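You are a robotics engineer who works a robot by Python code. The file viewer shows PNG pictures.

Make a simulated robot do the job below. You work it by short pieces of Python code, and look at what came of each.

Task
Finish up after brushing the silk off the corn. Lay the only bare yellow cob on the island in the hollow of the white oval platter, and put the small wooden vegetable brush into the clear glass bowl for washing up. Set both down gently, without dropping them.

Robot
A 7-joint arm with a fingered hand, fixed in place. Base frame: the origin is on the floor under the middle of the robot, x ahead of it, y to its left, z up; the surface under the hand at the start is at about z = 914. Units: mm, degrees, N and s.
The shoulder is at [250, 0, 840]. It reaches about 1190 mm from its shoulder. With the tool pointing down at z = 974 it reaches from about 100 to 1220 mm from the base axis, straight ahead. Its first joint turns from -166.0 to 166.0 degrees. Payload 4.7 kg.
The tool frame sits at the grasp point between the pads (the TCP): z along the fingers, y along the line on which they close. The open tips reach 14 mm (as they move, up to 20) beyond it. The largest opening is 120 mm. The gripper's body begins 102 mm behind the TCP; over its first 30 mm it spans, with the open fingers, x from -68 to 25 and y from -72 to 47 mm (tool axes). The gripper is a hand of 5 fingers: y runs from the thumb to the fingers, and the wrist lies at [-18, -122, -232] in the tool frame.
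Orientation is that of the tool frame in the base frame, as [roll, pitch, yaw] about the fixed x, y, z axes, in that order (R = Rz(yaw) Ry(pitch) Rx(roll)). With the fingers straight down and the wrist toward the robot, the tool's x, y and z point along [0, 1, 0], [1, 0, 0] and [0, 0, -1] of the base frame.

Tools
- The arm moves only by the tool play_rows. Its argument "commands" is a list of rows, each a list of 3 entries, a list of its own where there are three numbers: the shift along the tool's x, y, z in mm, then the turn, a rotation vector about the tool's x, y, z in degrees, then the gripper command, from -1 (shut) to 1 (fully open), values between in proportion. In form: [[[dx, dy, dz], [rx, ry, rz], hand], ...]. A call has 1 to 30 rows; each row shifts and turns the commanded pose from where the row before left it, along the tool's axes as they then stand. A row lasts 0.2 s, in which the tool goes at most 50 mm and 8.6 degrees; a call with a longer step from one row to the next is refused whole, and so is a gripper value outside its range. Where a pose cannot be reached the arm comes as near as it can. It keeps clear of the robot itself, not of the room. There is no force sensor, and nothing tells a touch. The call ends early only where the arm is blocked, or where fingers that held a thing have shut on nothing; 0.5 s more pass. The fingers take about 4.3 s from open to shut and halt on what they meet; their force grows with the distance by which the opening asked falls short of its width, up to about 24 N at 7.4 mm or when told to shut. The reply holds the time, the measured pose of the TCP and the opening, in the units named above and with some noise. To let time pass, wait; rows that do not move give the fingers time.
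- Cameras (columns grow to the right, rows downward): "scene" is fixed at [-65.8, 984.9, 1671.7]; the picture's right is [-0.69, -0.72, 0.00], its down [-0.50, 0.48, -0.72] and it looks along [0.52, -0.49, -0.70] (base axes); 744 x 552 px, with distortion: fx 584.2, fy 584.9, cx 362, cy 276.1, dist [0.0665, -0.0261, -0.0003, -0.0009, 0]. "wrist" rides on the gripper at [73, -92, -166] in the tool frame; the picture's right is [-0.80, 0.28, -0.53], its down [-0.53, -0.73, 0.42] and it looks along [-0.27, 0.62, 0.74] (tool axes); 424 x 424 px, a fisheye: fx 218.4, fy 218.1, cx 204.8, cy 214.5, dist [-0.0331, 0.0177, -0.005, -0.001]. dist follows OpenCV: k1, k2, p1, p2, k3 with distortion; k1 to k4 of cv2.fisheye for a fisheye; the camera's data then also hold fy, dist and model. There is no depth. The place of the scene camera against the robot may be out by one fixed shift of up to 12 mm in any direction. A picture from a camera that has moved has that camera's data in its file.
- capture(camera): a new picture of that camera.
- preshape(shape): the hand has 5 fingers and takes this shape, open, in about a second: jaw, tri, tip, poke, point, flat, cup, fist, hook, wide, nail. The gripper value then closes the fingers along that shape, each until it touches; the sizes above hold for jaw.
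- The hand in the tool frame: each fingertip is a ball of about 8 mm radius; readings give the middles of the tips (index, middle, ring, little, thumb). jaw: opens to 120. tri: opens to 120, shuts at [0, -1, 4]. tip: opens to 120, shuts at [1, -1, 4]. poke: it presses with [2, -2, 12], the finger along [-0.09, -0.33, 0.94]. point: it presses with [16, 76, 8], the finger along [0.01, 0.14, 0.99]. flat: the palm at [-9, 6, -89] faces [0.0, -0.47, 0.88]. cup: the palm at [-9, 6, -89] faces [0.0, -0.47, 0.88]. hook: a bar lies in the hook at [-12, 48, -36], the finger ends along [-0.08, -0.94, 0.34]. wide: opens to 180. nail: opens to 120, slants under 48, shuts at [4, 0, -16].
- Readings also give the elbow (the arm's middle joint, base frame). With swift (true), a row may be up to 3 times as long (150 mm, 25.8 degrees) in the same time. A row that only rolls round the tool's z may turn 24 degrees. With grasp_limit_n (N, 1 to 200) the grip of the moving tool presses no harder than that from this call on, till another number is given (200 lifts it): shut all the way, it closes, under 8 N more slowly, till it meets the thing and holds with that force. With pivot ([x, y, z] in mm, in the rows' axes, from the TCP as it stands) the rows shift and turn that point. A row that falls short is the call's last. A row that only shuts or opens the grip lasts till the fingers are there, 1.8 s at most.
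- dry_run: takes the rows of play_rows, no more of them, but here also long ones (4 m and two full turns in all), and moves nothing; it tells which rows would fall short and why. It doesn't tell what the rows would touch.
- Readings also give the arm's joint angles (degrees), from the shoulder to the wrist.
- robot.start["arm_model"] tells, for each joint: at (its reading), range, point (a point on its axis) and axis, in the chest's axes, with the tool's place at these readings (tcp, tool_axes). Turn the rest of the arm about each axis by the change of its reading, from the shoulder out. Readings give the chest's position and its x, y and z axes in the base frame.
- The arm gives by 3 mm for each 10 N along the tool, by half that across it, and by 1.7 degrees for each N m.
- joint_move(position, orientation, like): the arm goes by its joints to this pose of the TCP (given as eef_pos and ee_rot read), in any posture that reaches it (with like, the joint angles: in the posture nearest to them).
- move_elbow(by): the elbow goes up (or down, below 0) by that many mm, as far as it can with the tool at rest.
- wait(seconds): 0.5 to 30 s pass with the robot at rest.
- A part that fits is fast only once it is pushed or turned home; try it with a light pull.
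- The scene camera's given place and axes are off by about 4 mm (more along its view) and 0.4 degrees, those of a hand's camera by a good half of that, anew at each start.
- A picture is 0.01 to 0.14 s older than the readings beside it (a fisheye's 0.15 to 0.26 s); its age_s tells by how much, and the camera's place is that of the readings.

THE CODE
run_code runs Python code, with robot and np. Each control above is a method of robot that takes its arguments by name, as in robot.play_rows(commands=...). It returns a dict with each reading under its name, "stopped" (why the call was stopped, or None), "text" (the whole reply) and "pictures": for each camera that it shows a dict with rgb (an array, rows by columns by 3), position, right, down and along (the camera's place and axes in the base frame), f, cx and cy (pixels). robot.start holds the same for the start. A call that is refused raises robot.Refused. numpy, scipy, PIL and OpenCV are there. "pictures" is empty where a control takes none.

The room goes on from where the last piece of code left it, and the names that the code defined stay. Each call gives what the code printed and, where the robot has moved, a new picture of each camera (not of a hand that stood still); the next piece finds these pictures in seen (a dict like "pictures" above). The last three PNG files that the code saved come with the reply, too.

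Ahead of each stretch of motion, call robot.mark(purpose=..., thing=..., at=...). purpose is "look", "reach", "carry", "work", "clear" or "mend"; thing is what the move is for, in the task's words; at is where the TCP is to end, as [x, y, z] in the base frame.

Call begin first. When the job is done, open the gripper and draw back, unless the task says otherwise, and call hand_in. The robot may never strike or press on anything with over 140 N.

Request:
begin()

```text
The code runs in /workdir/runs/start0.
time_s: 0.0
eef_pos: [407.3, 475.7, 1220.1]
ee_rot: [179.9, 0.1, 90.1]
grip_width: 119.8
shape: jaw
fingertips: [[7.1, 67.2, 3.8], [-12.4, 67.9, 4.3], [-32.6, 68.8, 0.1], [-50.7, 67.0, -22.5], [-0.3, -68.7, 3.4]]
joint angles: [-85.7, -1.3, 2.9, 77.2, -37.1, 96.3, 79.9]
elbow: [252.6, 43.7, 1325.4]
chest position: [250.0, -0.6, 839.6]
chest axes: [[1.0, 0.0, -0.0001], [0.0, 1.0, -0.0001], [0.0001, 0.0001, 1.0]]
at 0 s; pictures: scene, wrist
```

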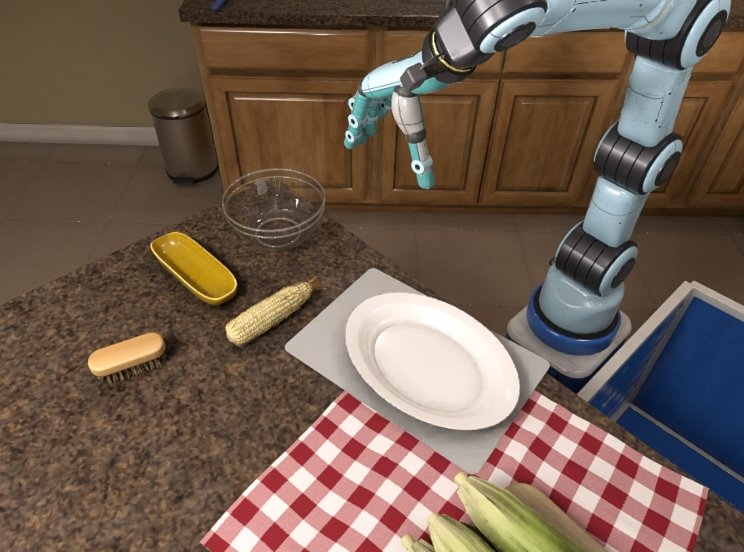

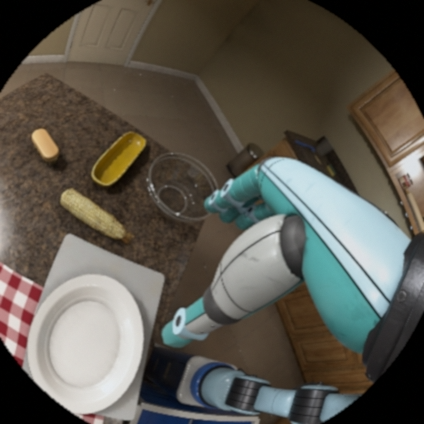

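```python
import cv2
from PIL import Image
from scipy.spatial.transform import Rotation as Rot
S=robot.start
for k,v in S.items():
    if k!='pictures': print(k,v)
for k,v in S['pictures'].items():
    print(k,{a:(b if a!='rgb' else b.shape) for a,b in v.items()})
def crop(p,box,scale,name):
    im=Image.fromarray(p['rgb']).crop(box)
    im=im.resize((int(im.width*scale),int(im.height*scale)),Image.BICUBIC)
    im.save(name)
sc0=S['pictures']['scene'];wr0=S['pictures']['wrist']
crop(sc0,(60,150,360,400),4,'a.png')
crop(wr0,(0,100,250,424),4,'b.png')
crop(sc0,(270,250,570,500),4,'c.png')
```

```text
stopped None
text time_s: 0.0
eef_pos: [407.3, 475.7, 1220.1]
ee_rot: [179.9, 0.1, 90.1]
grip_width: 119.8
shape: jaw
fingertips: [[7.1, 67.2, 3.8], [-12.4, 67.9, 4.3], [-32.6, 68.8, 0.1], [-50.7, 67.0, -22.5], [-0.3, -68.7, 3.4]]
joint angles: [-85.7, -1.3, 2.9, 77.2, -37.1, 96.3, 79.9]
elbow: [252.6, 43.7, 1325.4]
chest position: [250.0, -0.6, 839.6]
chest axes: [[1.0, 0.0, -0.0001], [0.0, 1.0, -0.0001], [0.0001, 0.0001, 1.0]]
time_s 0.0
eef_pos [407.3, 475.7, 1220.1]
ee_rot [179.9, 0.1, 90.1]
grip_width 119.8
shape jaw
fingertips [[7.1, 67.2, 3.8], [-12.4, 67.9, 4.3], [-32.6, 68.8, 0.1], [-50.7, 67.0, -22.5], [-0.3, -68.7, 3.4]]
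joint angles [-85.7, -1.3, 2.9, 77.2, -37.1, 96.3, 79.9]
elbow [252.6, 43.7, 1325.4]
chest position [250.0, -0.6, 839.6]
chest axes [[1.0, 0.0, -0.0001], [0.0, 1.0, -0.0001], [0.0001, 0.0001, 1.0]]
arm_model {'at': [-85.72, -1.33, 2.94, 77.24, -37.14, 96.33, 79.87], 'range': [[-164.0, 164.0], [-84.0, 118.0], [-26.0, 95.0], [2.0, 147.0], [-164.0, 164.0], [-115.0, 115.0], [-172.0, 172.0]], 'point': [[-0.1, -0.1, -159.9], [-0.1, -0.1, 0.1], [-0.5, -5.7, 243.8], [3.2, 43.5, 486.3], [12.7, 170.6, 554.8], [34.2, 458.3, 611.7], [76.3, 458.3, 555.8]], 'axis': [[0.0001, 0.0001, -1.0], [-0.9972, 0.0746, -0.0001], [-0.9972, 0.0746, -0.0001], [-0.9972, 0.0746, -0.0001], [0.0732, 0.9784, 0.1934], [-0.7861, 0.176, -0.5925], [0.6019, 0.0001, -0.7986]], 'slides': [False, False, False, False, False, False, False], 'tcp': [156.7, 476.2, 379.4], 'tool_axes': [[0.0, 1.0, 0.0001], [1.0, 0.0, 0.0001], [0.0001, 0.0001, -1.0]]}
scene {'position': array([ -65.8,  984.9, 1671.7]), 'right': array([-0.6892, -0.7246,  0.    ]), 'down': array([-0.5048,  0.4801, -0.7174]), 'along': array([ 0.5198, -0.4944, -0.6967]), 'f': 584.2, 'cx': 362.0, 'cy': 276.1, 'fy': 584.9, 'dist': array([ 0.0665, -0.0261, -0.0003, -0.0009,  0.    ]), 'model': 'radial', 'age_s': 0.09, 'rgb': (552, 744, 3)}
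wrist {'position': array([ 315.7,  550.6, 1383.2]), 'right': array([ 0.2792, -0.8036,  0.5256]), 'down': array([-0.7329, -0.532 , -0.4241]), 'along': array([ 0.6204, -0.2669, -0.7375]), 'f': 218.4, 'cx': 204.8, 'cy': 214.5, 'fy': 218.1, 'dist': array([-0.0331,  0.0177, -0.005 , -0.001 ]), 'model': 'fisheye', 'age_s': 0.261, 'rgb': (424, 424, 3)}
at 0 s; pictures: a.png, b.png, c.png
```

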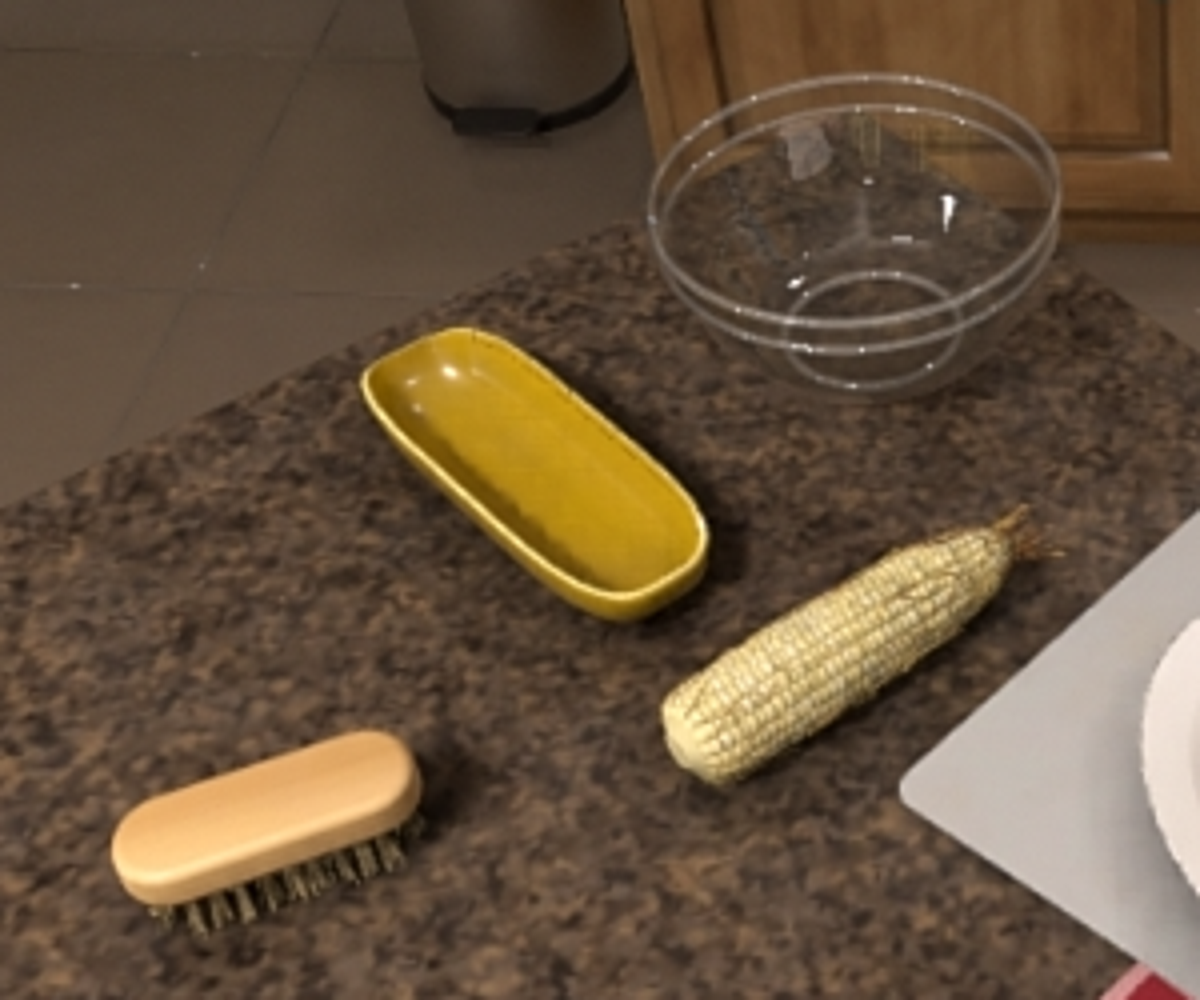

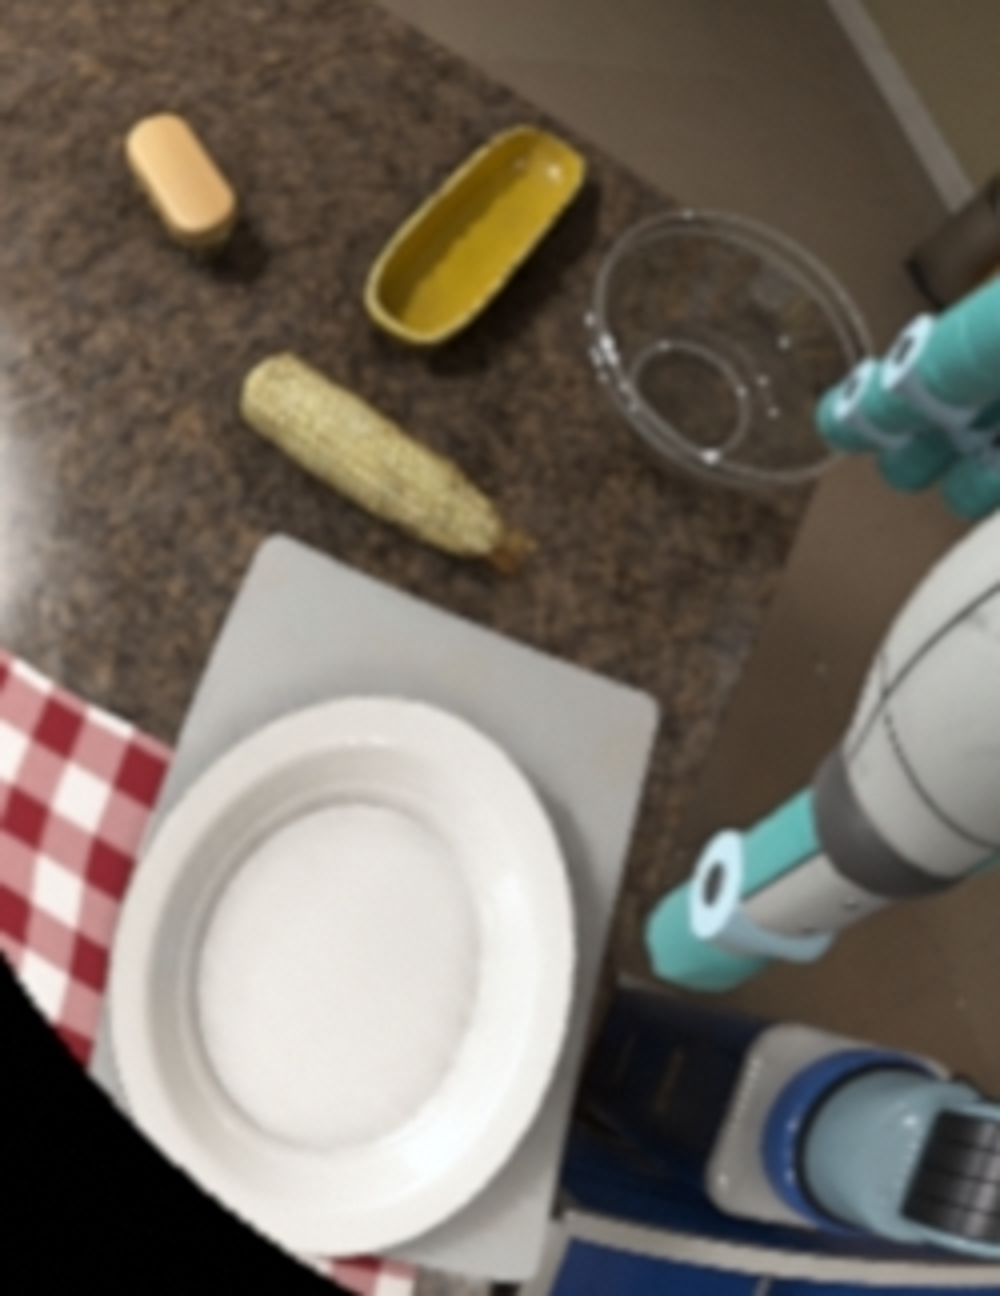

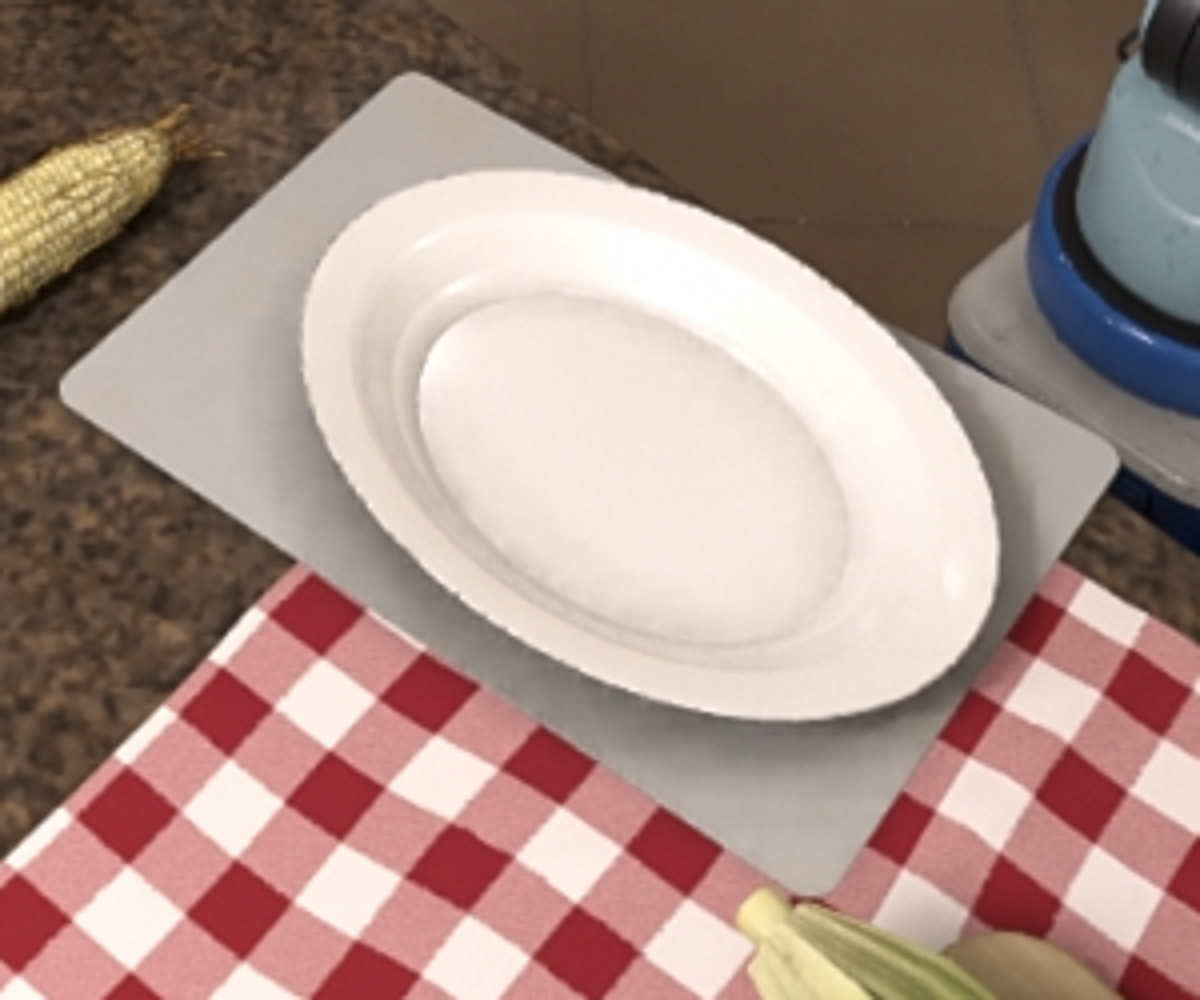

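```python
def KM(p): return np.array([[p['f'],0,p['cx']],[0,p['fy'],p['cy']],[0,0,1.]])
def RC(p): return np.array([p['right'],p['down'],p['along']]).T
def ray(p,uv):
    uv=np.array(uv,float).reshape(-1,1,2)
    if p['model']=='fisheye': n=cv2.fisheye.undistortPoints(uv,KM(p),np.array(p['dist'],float))
    else: n=cv2.undistortPoints(uv,KM(p),np.array(p['dist'],float))
    n=n.reshape(-1,2); d=np.c_[n,np.ones(len(n))]@RC(p).T
    return d/np.linalg.norm(d,axis=1)[:,None]
def proj(p,X):
    X=np.array(X,float).reshape(-1,3); c=(X-p['position'])@RC(p)
    k=p['dist']
    if p['model']=='fisheye':
        r=np.hypot(c[:,0],c[:,1]); th=np.arctan2(r,c[:,2])
        td=th*(1+k[0]*th**2+k[1]*th**4+k[2]*th**6+k[3]*th**8)
        x=c[:,0]/np.maximum(r,1e-9)*td;y=c[:,1]/np.maximum(r,1e-9)*td
    else:
        a=c[:,0]/c[:,2];b=c[:,1]/c[:,2];r2=a*a+b*b
        s=1+k[0]*r2+k[1]*r2**2+k[4]*r2**3
        x=a*s+2*k[2]*a*b+k[3]*(r2+2*a*a);y=b*s+k[2]*(r2+2*b*b)+2*k[3]*a*b
    return np.c_[p['f']*x+p['cx'],p['fy']*y+p['cy']]
def onz(p,uv,z):
    d=ray(p,uv);t=(z-p['position'][2])/d[:,2]
    return p['position']+d*t[:,None]
def tri(obs):
    A=np.zeros((3,3));b=np.zeros(3);L=[]
    for p,uv in obs:
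        d=ray(p,uv)[0];M=np.eye(3)-np.outer(d,d);A+=M;b+=M@p['position'];L.append((M,p['position']))
    X=np.linalg.solve(A,b)
    return X.round(1),[round(float(np.linalg.norm(M@(X-o))),1) for M,o in L]
def ortho(p,z,xr,yr,s=2,grid=50):
    xs=np.arange(xr[0],xr[1],1/s);ys=np.arange(yr[1],yr[0],-1/s)
    XX,YY=np.meshgrid(xs,ys)
    uv=proj(p,np.c_[XX.ravel(),YY.ravel(),np.full(XX.size,z)]).astype(np.float32)
    im=cv2.remap(p['rgb'],uv[:,0].reshape(XX.shape),uv[:,1].reshape(XX.shape),cv2.INTER_CUBIC)
    im=np.ascontiguousarray(im)
    if grid:
        for x in range(int(np.ceil(xr[0]/grid)*grid),xr[1],grid):
            c=int((x-xr[0])*s);cv2.line(im,(c,0),(c,im.shape[0]),(0,255,255),1);cv2.putText(im,str(x),(c+2,12),0,0.45,(255,255,255),1)
        for y in range(int(np.ceil(yr[0]/grid)*grid),yr[1],grid):
            r=int((yr[1]-y)*s);cv2.line(im,(0,r),(im.shape[1],r),(0,255,255),1);cv2.putText(im,str(y),(2,r-2),0,0.45,(255,255,255),1)
    return im
np.set_printoptions(suppress=True,precision=2)
A=lambda u,v:(60+(u+.5)/4-.5,150+(v+.5)/4-.5)
B=lambda u,v:((u+.5)/4-.5,100+(v+.5)/4-.5)
C=lambda u,v:(270+(u+.5)/4-.5,250+(v+.5)/4-.5)
print('mat c1',tri([(sc0,C(60,392)),(wr0,B(272,535))]))
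print('mat c2',tri([(sc0,C(411,71)),(wr0,B(656,699))]))
print('mat c3',tri([(sc0,C(1118,458)),(wr0,B(535,1278))]))
print('cloth',tri([(sc0,C(300,564)),(wr0,B(175,750))]))
print('brush top',tri([(sc0,A(263,803)),(wr0,B(181,170))]))
print('cob mid',tri([(sc0,A(845,650)),(wr0,B(368,460))]))
print('cob tip',tri([(sc0,A(1005,545)),(wr0,B(497,541))]))
print('bowl base',tri([(sc0,A(873,330)),(wr0,B(688,398))]))
print('platter base',tri([(sc0,C(634,466)),(wr0,B(340,975))]))
Image.fromarray(ortho(sc0,914,(0,950),(150,850),1.3)).save('a.png')
Image.fromarray(ortho(wr0,914,(0,950),(150,850),1.3)).save('b.png')
```

```text
mat c1 (array([452.4, 659.9, 925.5]), [4.3, 4.3])
mat c2 (array([484. , 431.1, 935.6]), [3.4, 3.4])
mat c3 (array([141.4, 375.6, 927. ]), [3.8, 3.8])
cloth (array([325. , 644.6, 925.1]), [3.7, 3.7])
brush top (array([591.1, 853.5, 958.1]), [5.5, 5.5])
cob mid (array([516.1, 636.4, 941. ]), [5.3, 5.3])
cob tip (array([514.5, 550.7, 946.3]), [4.5, 4.5])
bowl base (array([688.2, 490.7, 925.9]), [5.8, 5.8])
platter base (array([267.6, 521.8, 930.6]), [2.0, 2.0])
at 0 s; pictures: a.png, b.png
```

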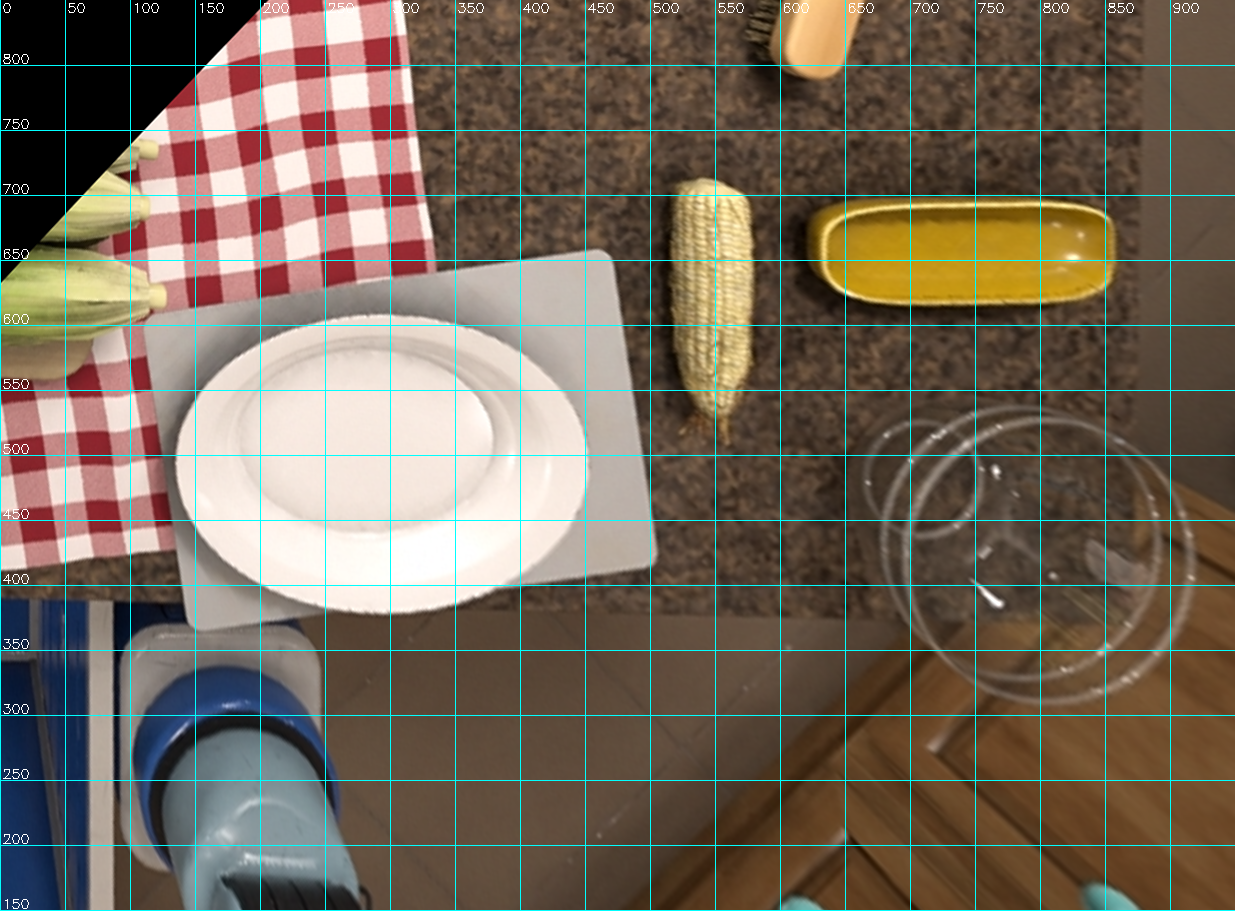

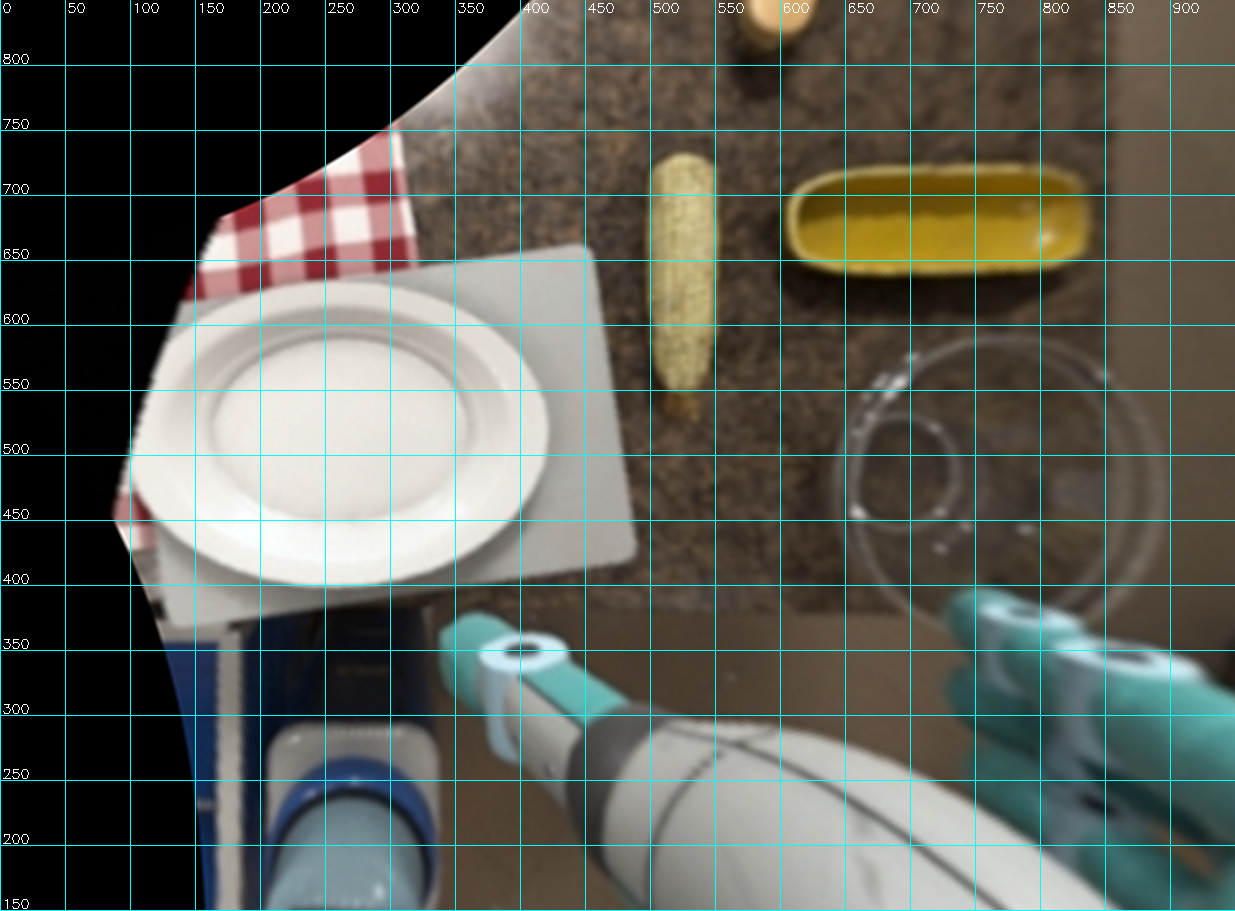

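```python
def Rm(r): return Rot.from_euler('xyz',r['ee_rot'],degrees=True).as_matrix()
def tips(r): return np.array(r['eef_pos'])+np.array(r['fingertips'])@Rm(r).T
def draw(p,box,scale,name,pts=None,rad=None,lines=None):
    im=np.array(Image.fromarray(p['rgb']).crop(box).resize((int((box[2]-box[0])*scale),int((box[3]-box[1])*scale)),Image.BICUBIC))
    T=lambda uv:((uv-np.array(box[:2])+.5)*scale-.5)
    if pts is not None:
        for X in pts:
            uv=T(proj(p,X)[0]);cv2.circle(im,tuple(int(a) for a in uv),2,(255,0,0),-1)
            if rad:
                d=X-p['position'];d/=np.linalg.norm(d);a=np.cross(d,[0,0,1.]);a/=np.linalg.norm(a);b=np.cross(d,a)
                t=np.linspace(0,2*np.pi,40);q=T(proj(p,X+rad*(np.outer(np.cos(t),a)+np.outer(np.sin(t),b))))
                cv2.polylines(im,[q.round().astype(np.int32)],True,(255,0,0),1)
    if lines is not None:
        for L in lines:
            cv2.polylines(im,[T(proj(p,L)).round().astype(np.int32)],False,(0,255,0),1)
    Image.fromarray(im).save(name)
print(tips(S))
draw(sc0,(320,70,470,210),7,'a.png',tips(S),8)
draw(wr0,(140,160,300,360),5,'b.png',tips(S),8)
# texture alignment
def gray(im): 
    g=cv2.cvtColor(im,cv2.COLOR_RGB2GRAY).astype(np.float32);return cv2.GaussianBlur(g,(0,0),2)-cv2.GaussianBlur(g,(0,0),10)
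def match(p1,p2,x,y,z=914,h=35,m=25):
    a=gray(ortho(p1,z,(x-h-m,x+h+m),(y-h-m,y+h+m),1,0));b=gray(ortho(p2,z,(x-h-m,x+h+m),(y-h-m,y+h+m),1,0))[m:-m,m:-m]
    r=cv2.matchTemplate(a,b,cv2.TM_CCOEFF_NORMED);_,mx,_,l=cv2.minMaxLoc(r)
    i,j=l
    dx=dy=0
    if 0<i<r.shape[1]-1 and 0<j<r.shape[0]-1:
        dx=.5*(r[j,i-1]-r[j,i+1])/(r[j,i-1]-2*r[j,i]+r[j,i+1]);dy=.5*(r[j-1,i]-r[j+1,i])/(r[j-1,i]-2*r[j,i]+r[j+1,i])
    return i+dx-m,-(j+dy-m),mx
for x,y in [(400,720),(450,780),(570,460),(600,560),(700,780),(780,800),(500,800),(450,880),(700,900)]:
    print(x,y,np.round(match(sc0,wr0,x,y),2))
```

```text
[[ 474.49  482.91 1216.4 ]
 [ 475.23  463.41 1215.94]
 [ 476.16  443.22 1220.18]
 [ 474.35  425.16 1242.81]
 [ 338.61  475.27 1216.58]]
400 720 [13.47 -1.42  0.89]
450 780 [13.8  -1.37  0.93]
570 460 [15.88 -3.52  0.94]
600 560 [17.29 -3.15  0.76]
700 780 [17.   -1.96  0.89]
780 800 [18.2  -1.73  0.85]
500 800 [14.07 -1.28  0.94]
450 880 [25.   -9.    0.22]
700 900 [16.7  -0.31  0.82]
at 0 s; pictures: a.png, b.png
```

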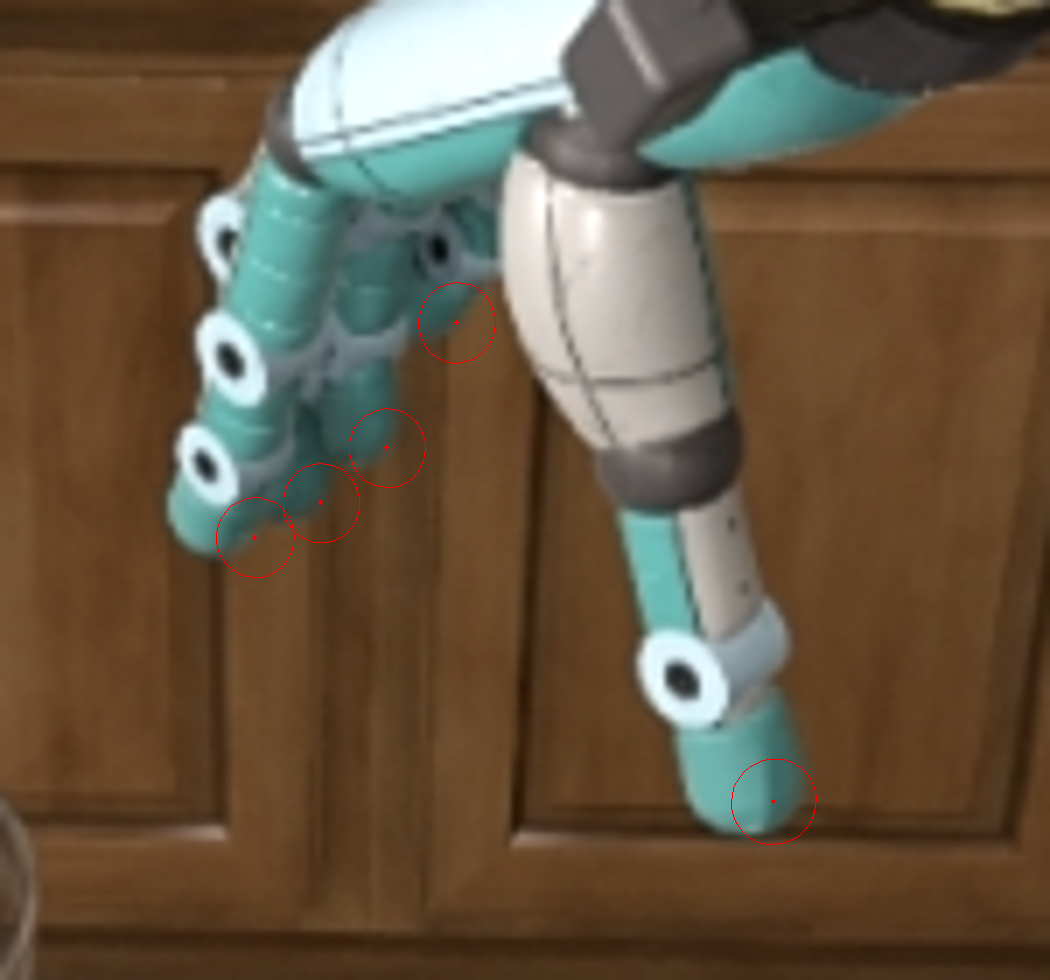

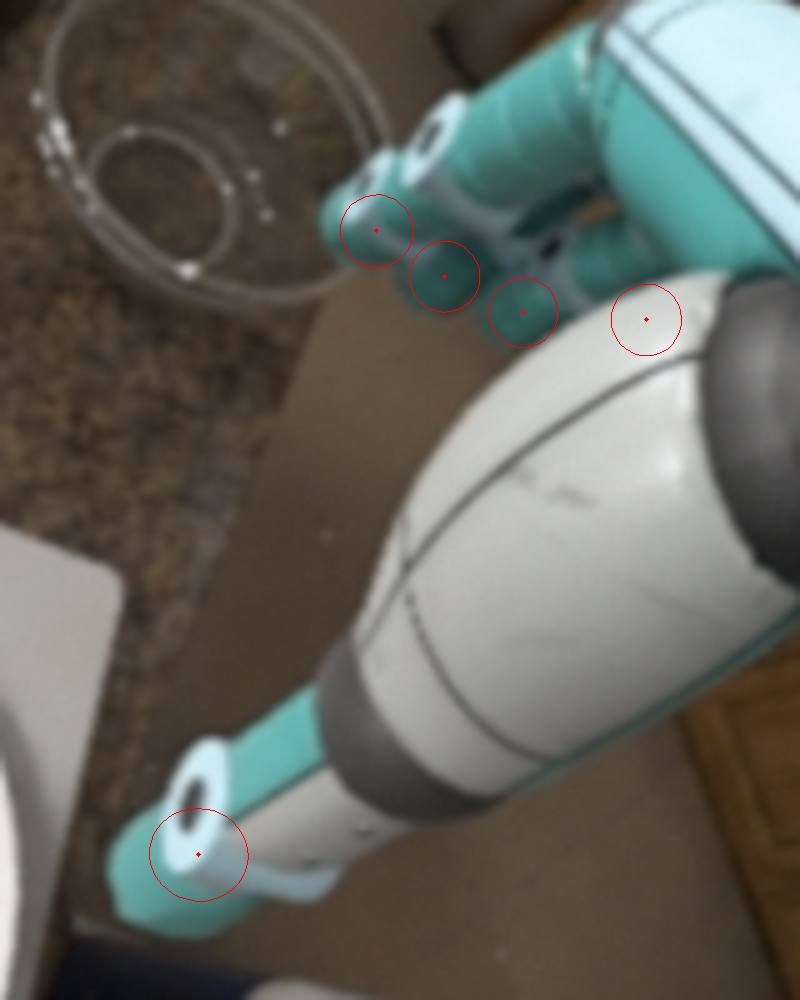

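```python
from scipy.optimize import least_squares
def adj(p,v):
    q=dict(p);R=Rot.from_rotvec(np.radians(v[3:6])).as_matrix()
    q['position']=p['position']+v[:3]
    for k in('right','down','along'): q[k]=R@p[k]
    return q
def adjw(p,v): # correction in camera's own axes
    R=RC(p);return adj(p,np.r_[R@v[:3],R@v[3:6]])
M0=[]
for x,y in [(400,720),(450,780),(570,460),(600,540),(700,780),(780,800),(500,800),(700,900),(380,700),(450,720),(560,430),(660,780),(800,900),(760,980),(680,980),(520,870)]:
    dx,dy,s=match(sc0,wr0,x,y,h=28)
    print(x,y,round(dx,1),round(dy,1),round(s,2))
    if s>0.8: M0.append((proj(sc0,[x+dx,y+dy,914])[0],proj(wr0,[x,y,914])[0]))
Tp=lambda u,v:(320+(u+.5)/7-.5,70+(v+.5)/7-.5)
tipobs=[(tips(S)[0],Tp(212,510)),(tips(S)[2],Tp(357,424)),(tips(S)[4],Tp(742,782)),(tips(S)[1],Tp(290,478))]
def res(v):
    s=adj(sc0,v[:6]);w=adjw(wr0,v[6:12]);r=[]
    for a,b in M0: r+=list((onz(s,a,914+v[12])-onz(w,b,914+v[12]))[0,:2]/1.0)
    for X,uv in tipobs: r+=list((proj(s,X)[0]-uv)/1.2)
    r+=list(v[:3]/7)+list(v[3:6]/0.3)+list(v[6:9]/1.7)+list(v[9:12]/0.2)+[v[12]/1.5]
    return np.array(r)
o=least_squares(res,np.zeros(13));V=o.x;print(V,np.abs(o.fun).max())
sc=adj(sc0,V[:6]);wr=adjw(wr0,V[6:12])
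print('mat c1',tri([(sc,C(60,392)),(wr,B(272,535))]))
print('mat c2',tri([(sc,C(411,71)),(wr,B(656,699))]))
print('mat c3',tri([(sc,C(1118,458)),(wr,B(535,1278))]))
print('cloth',tri([(sc,C(300,564)),(wr,B(175,750))]))
print('brush top',tri([(sc,A(263,803)),(wr,B(181,170))]))
print('cob mid',tri([(sc,A(845,650)),(wr,B(368,460))]))
print('cob tip',tri([(sc,A(1005,545)),(wr,B(497,541))]))
print('bowl base',tri([(sc,A(873,330)),(wr,B(688,398))]))
print('platter base',tri([(sc,C(634,466)),(wr,B(340,975))]))
Image.fromarray(np.hstack([ortho(sc,938,(440,660),(500,740),3,20),ortho(wr,938,(440,660),(500,740),3,20)])).save('a.png')
Image.fromarray(np.hstack([ortho(sc,922,(90,450),(380,660),2,20),ortho(wr,922,(90,450),(380,660),2,20)])).save('b.png')
Image.fromarray(np.hstack([ortho(sc,954,(510,670),(770,940),4,20),ortho(wr,954,(510,670),(770,940),4,20)])).save('c.png')
```

```text
400 720 13.3 -1.5 0.89
450 780 13.7 -1.3 0.94
570 460 16.0 -3.5 0.95
600 540 16.2 -2.9 0.93
700 780 17.2 -1.9 0.91
780 800 18.3 -2.0 0.86
500 800 14.0 -1.2 0.95
700 900 16.2 -0.4 0.87
380 700 13.4 -1.7 0.88
450 720 14.2 -1.5 0.95
560 430 16.3 -3.6 0.94
660 780 15.1 -1.1 0.64
800 900 18.3 -0.3 0.82
760 980 19.8 4.8 0.33
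680 980 16.2 0.2 0.82
520 870 14.6 -1.0 0.9
[-4.46 -1.5   1.17  0.07  0.39 -0.07  1.11 -0.32  0.38  0.05  0.12  0.01
  0.55] 1.2974527836713774
mat c1 (array([452.2, 657.7, 916.4]), [0.9, 0.9])
mat c2 (array([488.4, 421.9, 918.2]), [1.4, 1.4])
mat c3 (array([135.7, 366.3, 912.3]), [1.5, 1.5])
cloth (array([323.3, 642.4, 914.9]), [0.9, 0.9])
brush top (array([590.5, 852.5, 952.7]), [0.1, 0.1])
cob mid (array([516.6, 633.8, 932.4]), [0.1, 0.1])
cob tip (array([516.1, 546.6, 935.7]), [0.9, 0.9])
bowl base (array([690.2, 486.3, 917.4]), [0.3, 0.3])
platter base (array([265. , 516.9, 917.6]), [1.8, 1.8])
at 0 s; pictures: a.png, b.png, c.png
```

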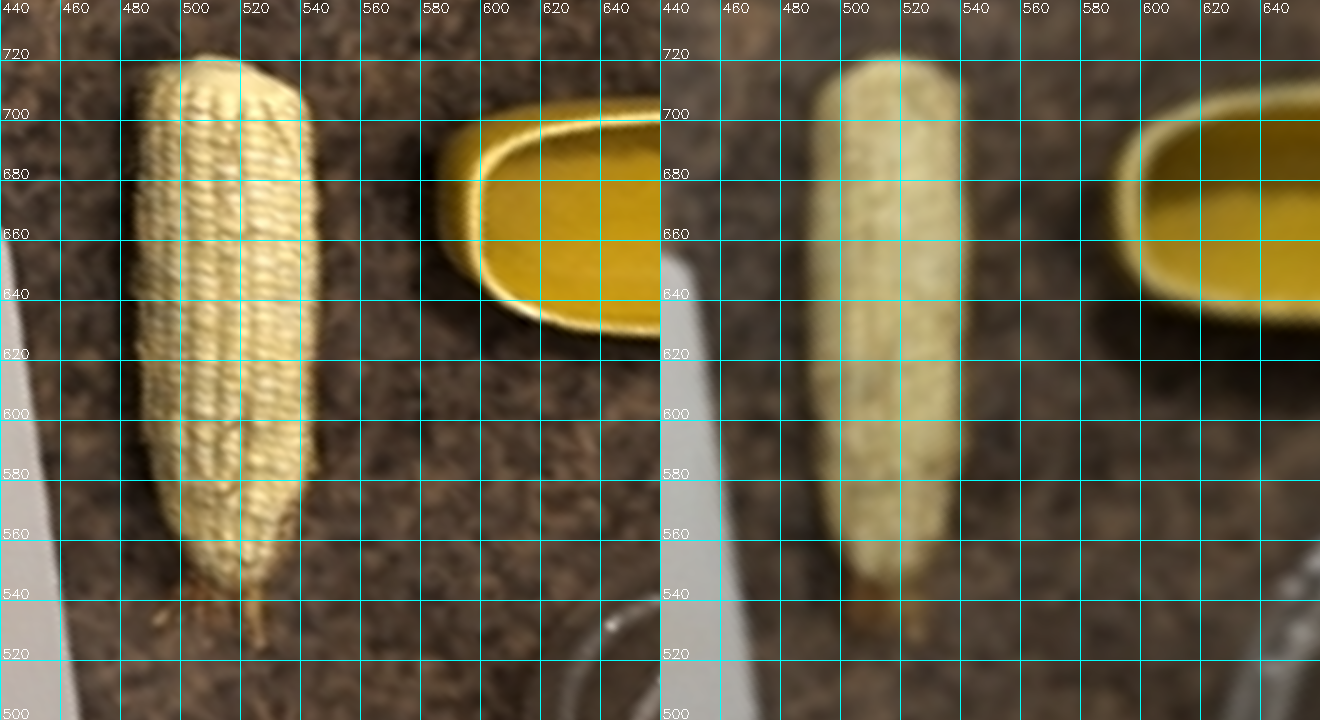

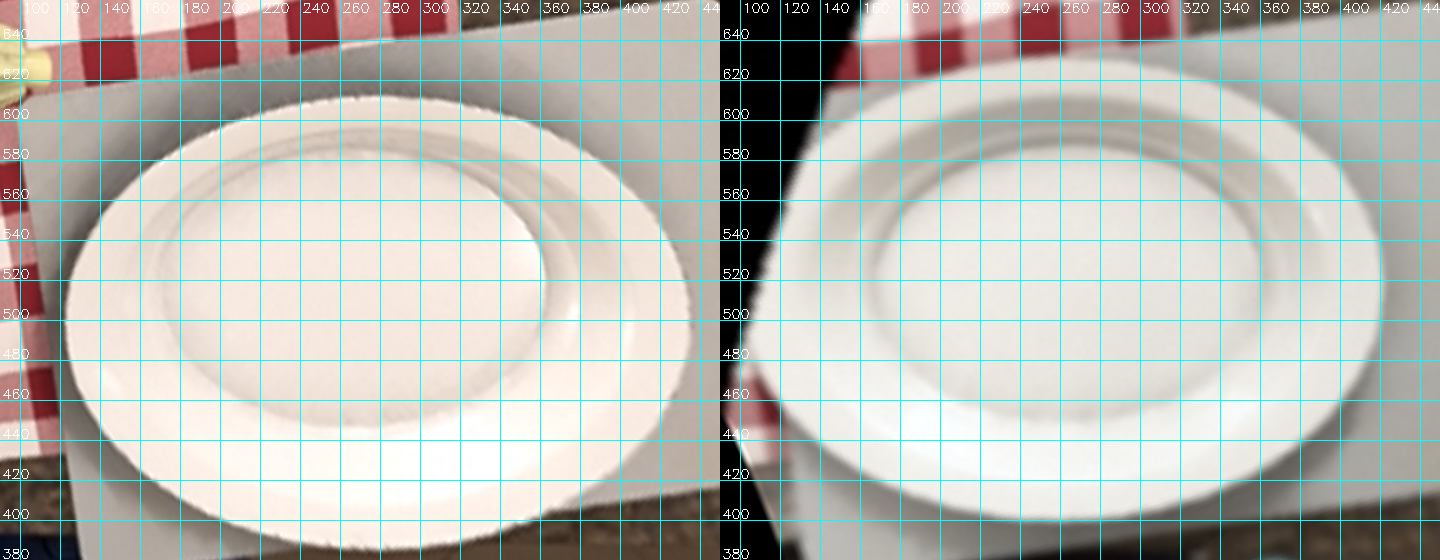

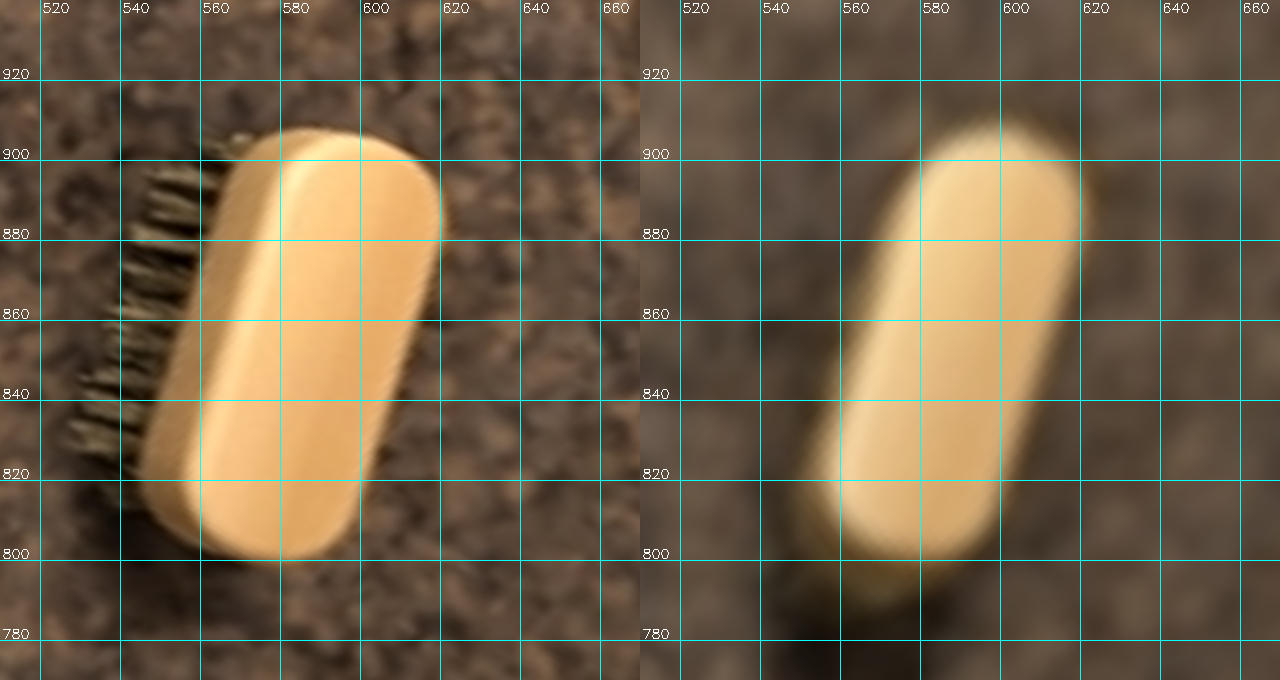

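```python
def circ(c,r,z,n=80,ry=None):
    t=np.linspace(0,2*np.pi,n);return np.c_[c[0]+r*np.cos(t),c[1]+(ry or r)*np.sin(t),np.full(n,z)]
def fitc(obs,x0):
    def f(v):
        return np.concatenate([np.linalg.norm(onz(p,uv,v[2])[:,:2]-v[:2],axis=1)-v[3] for p,uv in obs])
    o=least_squares(f,x0);return o.x,np.abs(o.fun).max()
rim,e=fitc([(sc,[A(*q) for q in[(651,215),(700,124),(780,87),(880,76),(980,100),(1057,190),(1020,262),(940,308),(850,324),(760,314),(685,275)]]),(wr,[B(*q) for q in[(690,213),(620,245),(591,320),(612,385),(710,470),(780,482),(860,330),(790,248)]])],[690,486,1000,100]);print(rim,e)
base,e=fitc([(sc,[A(*q) for q in[(786,335),(815,290),(880,273),(940,290),(961,325),(925,370),(860,387),(810,374)]]),(wr,[B(*q) for q in[(668,344),(632,378),(650,428),(710,456),(746,415),(720,362)]])],[690,486,920,40]);print(base,e)
draw(sc,(200,150,350,270),7,'a.png',lines=[circ(rim,rim[3],rim[2]),circ(base,base[3],base[2])])
draw(wr,(130,135,240,240),8,'b.png',lines=[circ(rim,rim[3],rim[2]),circ(base,base[3],base[2])])

from scipy.interpolate import CubicSpline
def RY(yaw): return Rot.from_euler('xyz',[180,0,yaw],degrees=True)
def G(w): return float(np.clip(w/60-1,-1,1))
cur={'p':np.array(S['eef_pos'],float),'R':Rot.from_euler('xyz',S['ee_rot'],degrees=True)}
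def torows(poses,st=None):
    st=st or cur;p=st['p'];R=st['R'];rows=[]
    for q,Q,g in poses:
        rows.append([[round(float(a),3) for a in R.inv().apply(q-p)],[round(float(a),3) for a in (R.inv()*Q).as_rotvec(degrees=True)],g]);p=q;R=Q
    return rows
def bez(P,t):
    P=[np.array(a,float) for a in P]
    while len(P)>1: P=[a*(1-t)+b*t for a,b in zip(P[:-1],P[1:])]
    return P[0]
def ss(t): t=np.clip(t,0,1);return t*t*(3-2*t)
def path(ctrl,R1,g,n,st=None,turn=(0,1)):
    st=st or cur;P=[st['p']]+list(ctrl)
    ts=np.linspace(0,1,400);X=np.array([bez(P,t) for t in ts]);L=np.r_[0,np.cumsum(np.linalg.norm(np.diff(X,axis=0),axis=1))]
    rv=(st['R'].inv()*R1).as_rotvec();out=[]
    for i in range(1,n+1):
        u=i/n;t=np.interp(ss(u)*L[-1],L,ts) if L[-1]>1e-6 else u
        out.append((bez(P,t),st['R']*Rot.from_rotvec(rv*ss((u-turn[0])/(turn[1]-turn[0]))),g(u) if callable(g) else g))
    return out
def play(poses,**kw):
    global last
    r=robot.play_rows(commands=torows(poses),**kw);last=r
    cur['p']=poses[-1][0];cur['R']=poses[-1][1]
    print(r['text']);print('stopped',r['stopped'],'aim',cur['p']);return r
W=[([516,643,1010],90),([516,643,940],90),([516,643,1020],90),([260,518,1020],180),([260,518,948],180),([260,518,1040],180),([589,857,1020],74.5),([589,857,950],74.5),([589,857,1080],74.5),([690,490,1080],74.5),([690,490,960],74.5)]
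print(robot.dry_run(commands=torows([(np.array(p,float),RY(y),0.2) for p,y in W]))['text'])
```

```text
[ 683.    488.67 1006.52   95.39] 3.848232831643827
[693.02 484.55 915.64  43.61] 1.1464549664869281
would fall short: row 7, 8, 9, 10 (row 7: the arm is stretched; short by 59.0 mm and 13.0 degrees; another posture of the arm reaches the last pose)
fingertips at the last pose, as now bent (base frame): [[756.0, 479.0, 955.0], [751.0, 460.0, 954.0], [747.0, 440.0, 959.0], [740.0, 423.0, 980.0], [623.0, 509.0, 956.0]]
at 0 s; pictures: scene, wrist, a.png, b.png
```

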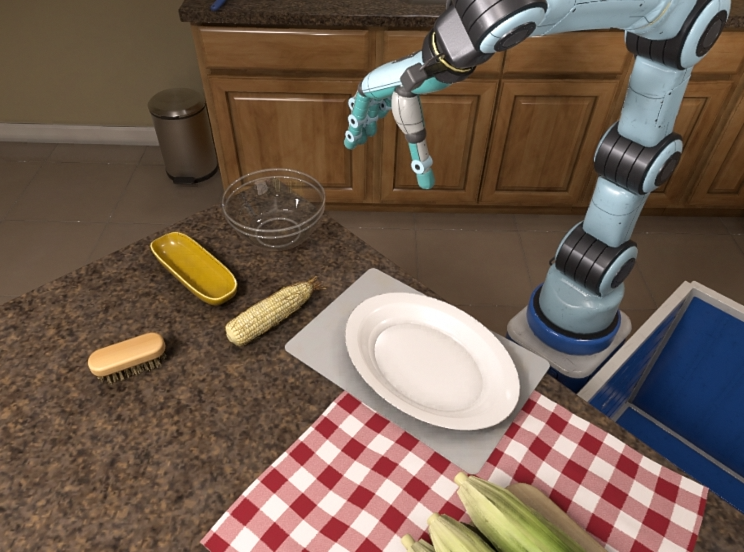

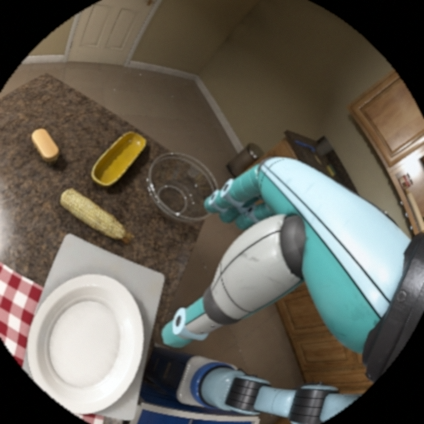

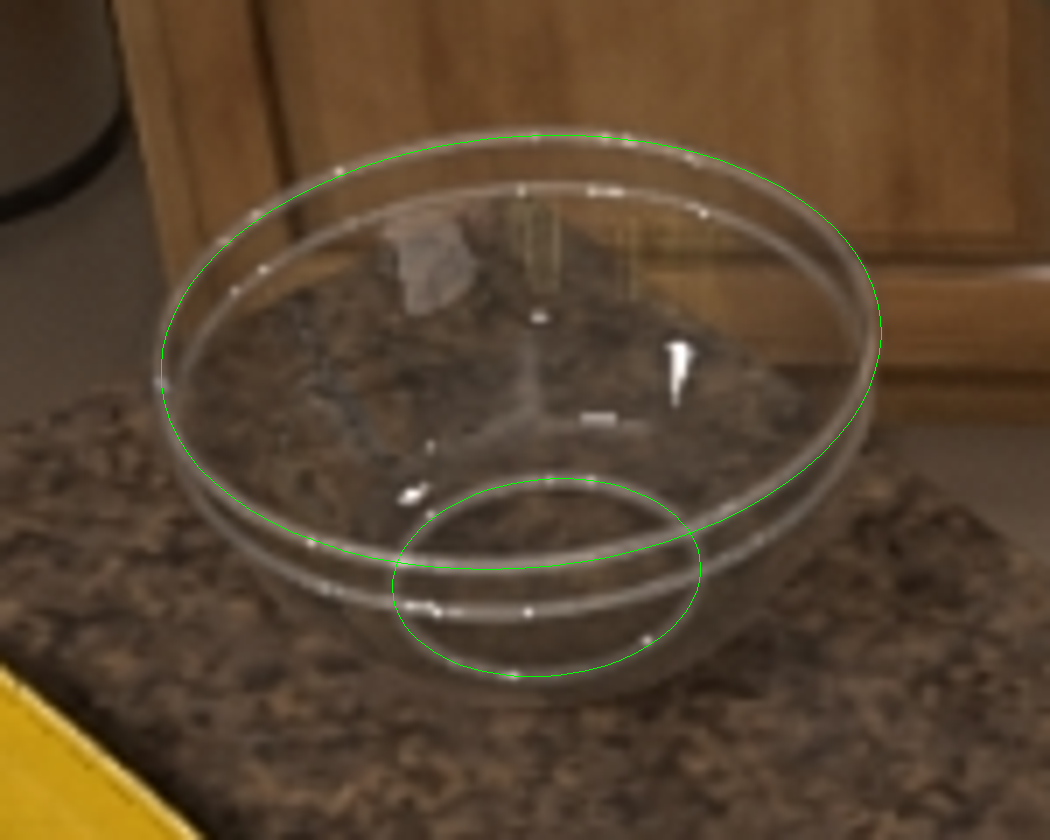

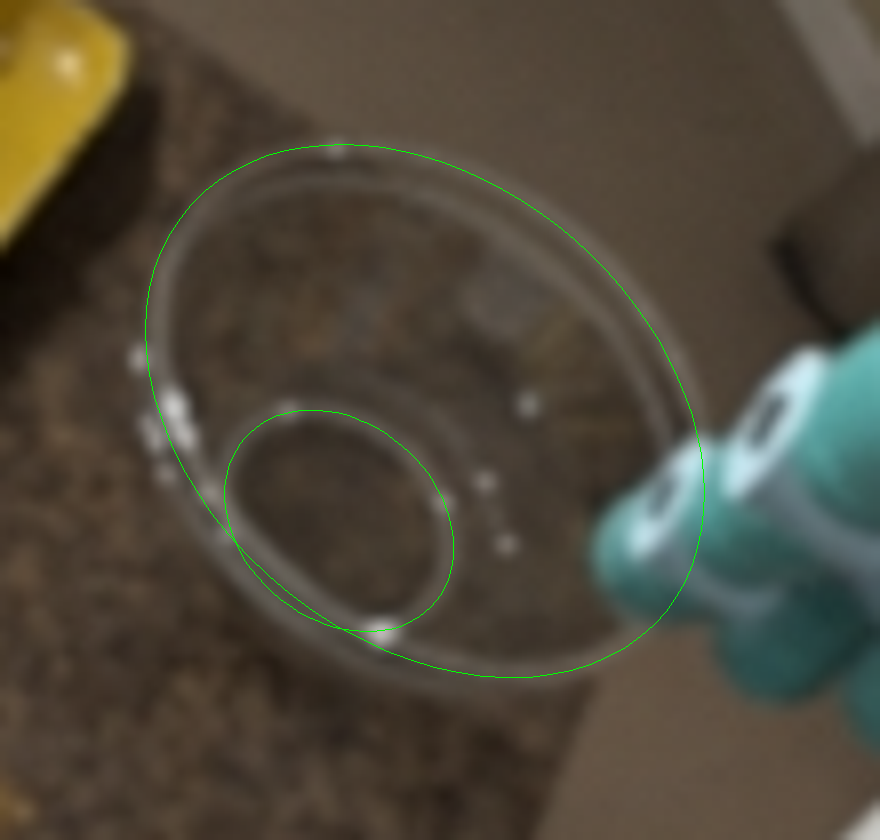

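```python
AM=S['arm_model'];q0=np.array(AM['at']);PT=np.array(AM['point']);AX=np.array(AM['axis']);AX/=np.linalg.norm(AX,axis=1)[:,None];RG=np.array(AM['range']);CH=np.array(S['chest position'])
TA=Rot.from_matrix(np.array(AM['tool_axes']).T).as_matrix()
def fk(q,allp=False):
    R=np.eye(3);t=np.zeros(3);P=[]
    for i in range(7):
        P.append(R@PT[i]+t+CH)
        Ri=Rot.from_rotvec(AX[i]*np.radians(q[i]-q0[i])).as_matrix()
        t=t+R@(PT[i]-Ri@PT[i]);R=R@Ri
    p=R@np.array(AM['tcp'])+t+CH
    return (p,R@TA,np.array(P)) if allp else (p,R@TA)
def ik(p,R,qi):
    Rt=R.as_matrix()
    def f(q):
        a,b=fk(q);return np.r_[a-p,5*Rot.from_matrix(b@Rt.T).as_rotvec(degrees=True),0.003*(q-qi)]
    o=least_squares(f,np.clip(qi,RG[:,0]+.1,RG[:,1]-.1),bounds=(RG[:,0],RG[:,1]));return o.x,np.linalg.norm(o.fun[:6])
def RT(yaw,ty=0,tx=0): return RY(yaw)*Rot.from_rotvec([0,ty,0],degrees=True)*Rot.from_rotvec([tx,0,0],degrees=True)
for p,y in W[:6]:
    print(p,y,*ik(np.array(p,float),RY(y),q0))
for z in (948,1000,1050):
  for ty in (0,10,15,20,25,30):
    q,e=ik(np.array([589,857,z]),RT(74.5,ty),q0);print(z,ty,q,round(e,1),np.linalg.norm(fk(q,True)[2][5]-CH).round())
print(np.linalg.norm(PT[2]-PT[1]),np.linalg.norm(PT[3]-PT[2]),np.linalg.norm(PT[5]-PT[3]))
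```

```text
[516, 643, 1010] 90 [-77.08  15.15  10.88  73.97 -37.54  74.26  85.74] 4.487474508813188e-05
[516, 643, 940] 90 [-77.08  14.42  15.16  78.61 -39.29  67.84  91.12] 7.633940582318352e-05
[516, 643, 1020] 90 [-77.08  15.35  10.27  73.16 -37.33  75.23  84.98] 4.106141057440114e-05
[260, 518, 1020] 180 [-85.96 -18.85  19.62 102.96   3.84  39.39  -6.19] 0.0006014271728557356
[260, 518, 948] 180 [-85.96 -20.6   26.44 106.62   4.78  30.7   -7.33] 0.0007572212583354168
[260, 518, 1040] 180 [-85.96 -18.28  17.99 101.58   3.66  41.83  -5.94] 0.0005688084317626152
948 0 [-76.21  69.05  -9.88  15.52 -38.21  99.63  82.57] 27.0 926.0
948 10 [-76.16  62.45  -6.4   23.5  -37.27  91.35  91.03] 0.0 922.0
948 15 [-76.2   52.14  -0.57  36.09 -37.97  80.96  99.06] 0.0 902.0
948 20 [-76.24  45.94   3.23  43.32 -39.53  73.31 105.4 ] 0.0 882.0
948 25 [-76.28  41.03   6.56  48.77 -41.81  66.61 111.59] 0.0 861.0
948 30 [-76.32  36.82   9.82  53.08 -44.83  60.57 118.04] 0.0 841.0
1000 0 [-76.3   66.07  -9.88  15.52 -38.7  100.08  81.06] 41.8 926.0
1000 10 [-76.2   65.75  -9.88  15.52 -37.73  96.22  86.34] 12.3 926.0
1000 15 [-76.2   59.36  -6.55  23.7  -37.41  89.8   92.22] 0.0 922.0
1000 20 [-76.24  49.19  -0.93  36.4  -38.34  79.41 100.34] 0.0 902.0
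1000 25 [-76.28  43.09   2.79  43.66 -40.11  71.77 106.8 ] 0.0 881.0
1000 30 [-76.32  38.25   6.09  49.1  -42.61  65.11 113.16] 0.0 861.0
1050 0 [-76.41  63.29  -9.88  15.51 -39.24 100.22  79.69] 57.7 926.0
1050 10 [-76.26  62.94  -9.88  15.52 -38.06  96.36  85.  ] 28.3 926.0
1050 15 [-76.23  62.83  -9.88  15.52 -37.74  94.41  87.63] 13.4 926.0
1050 20 [-76.24  58.    -7.47  21.9  -37.58  89.07  92.78] 0.0 923.0
1050 25 [-76.28  47.02  -1.56  35.99 -38.72  78.02 101.49] 0.0 903.0
1050 30 [-76.32  40.87   2.16  43.45 -40.71  70.31 108.16] 0.0 883.0
243.764661097543 247.46834140956292 434.4481557102067
at 0 s; pictures: none, as the robot has not moved
```

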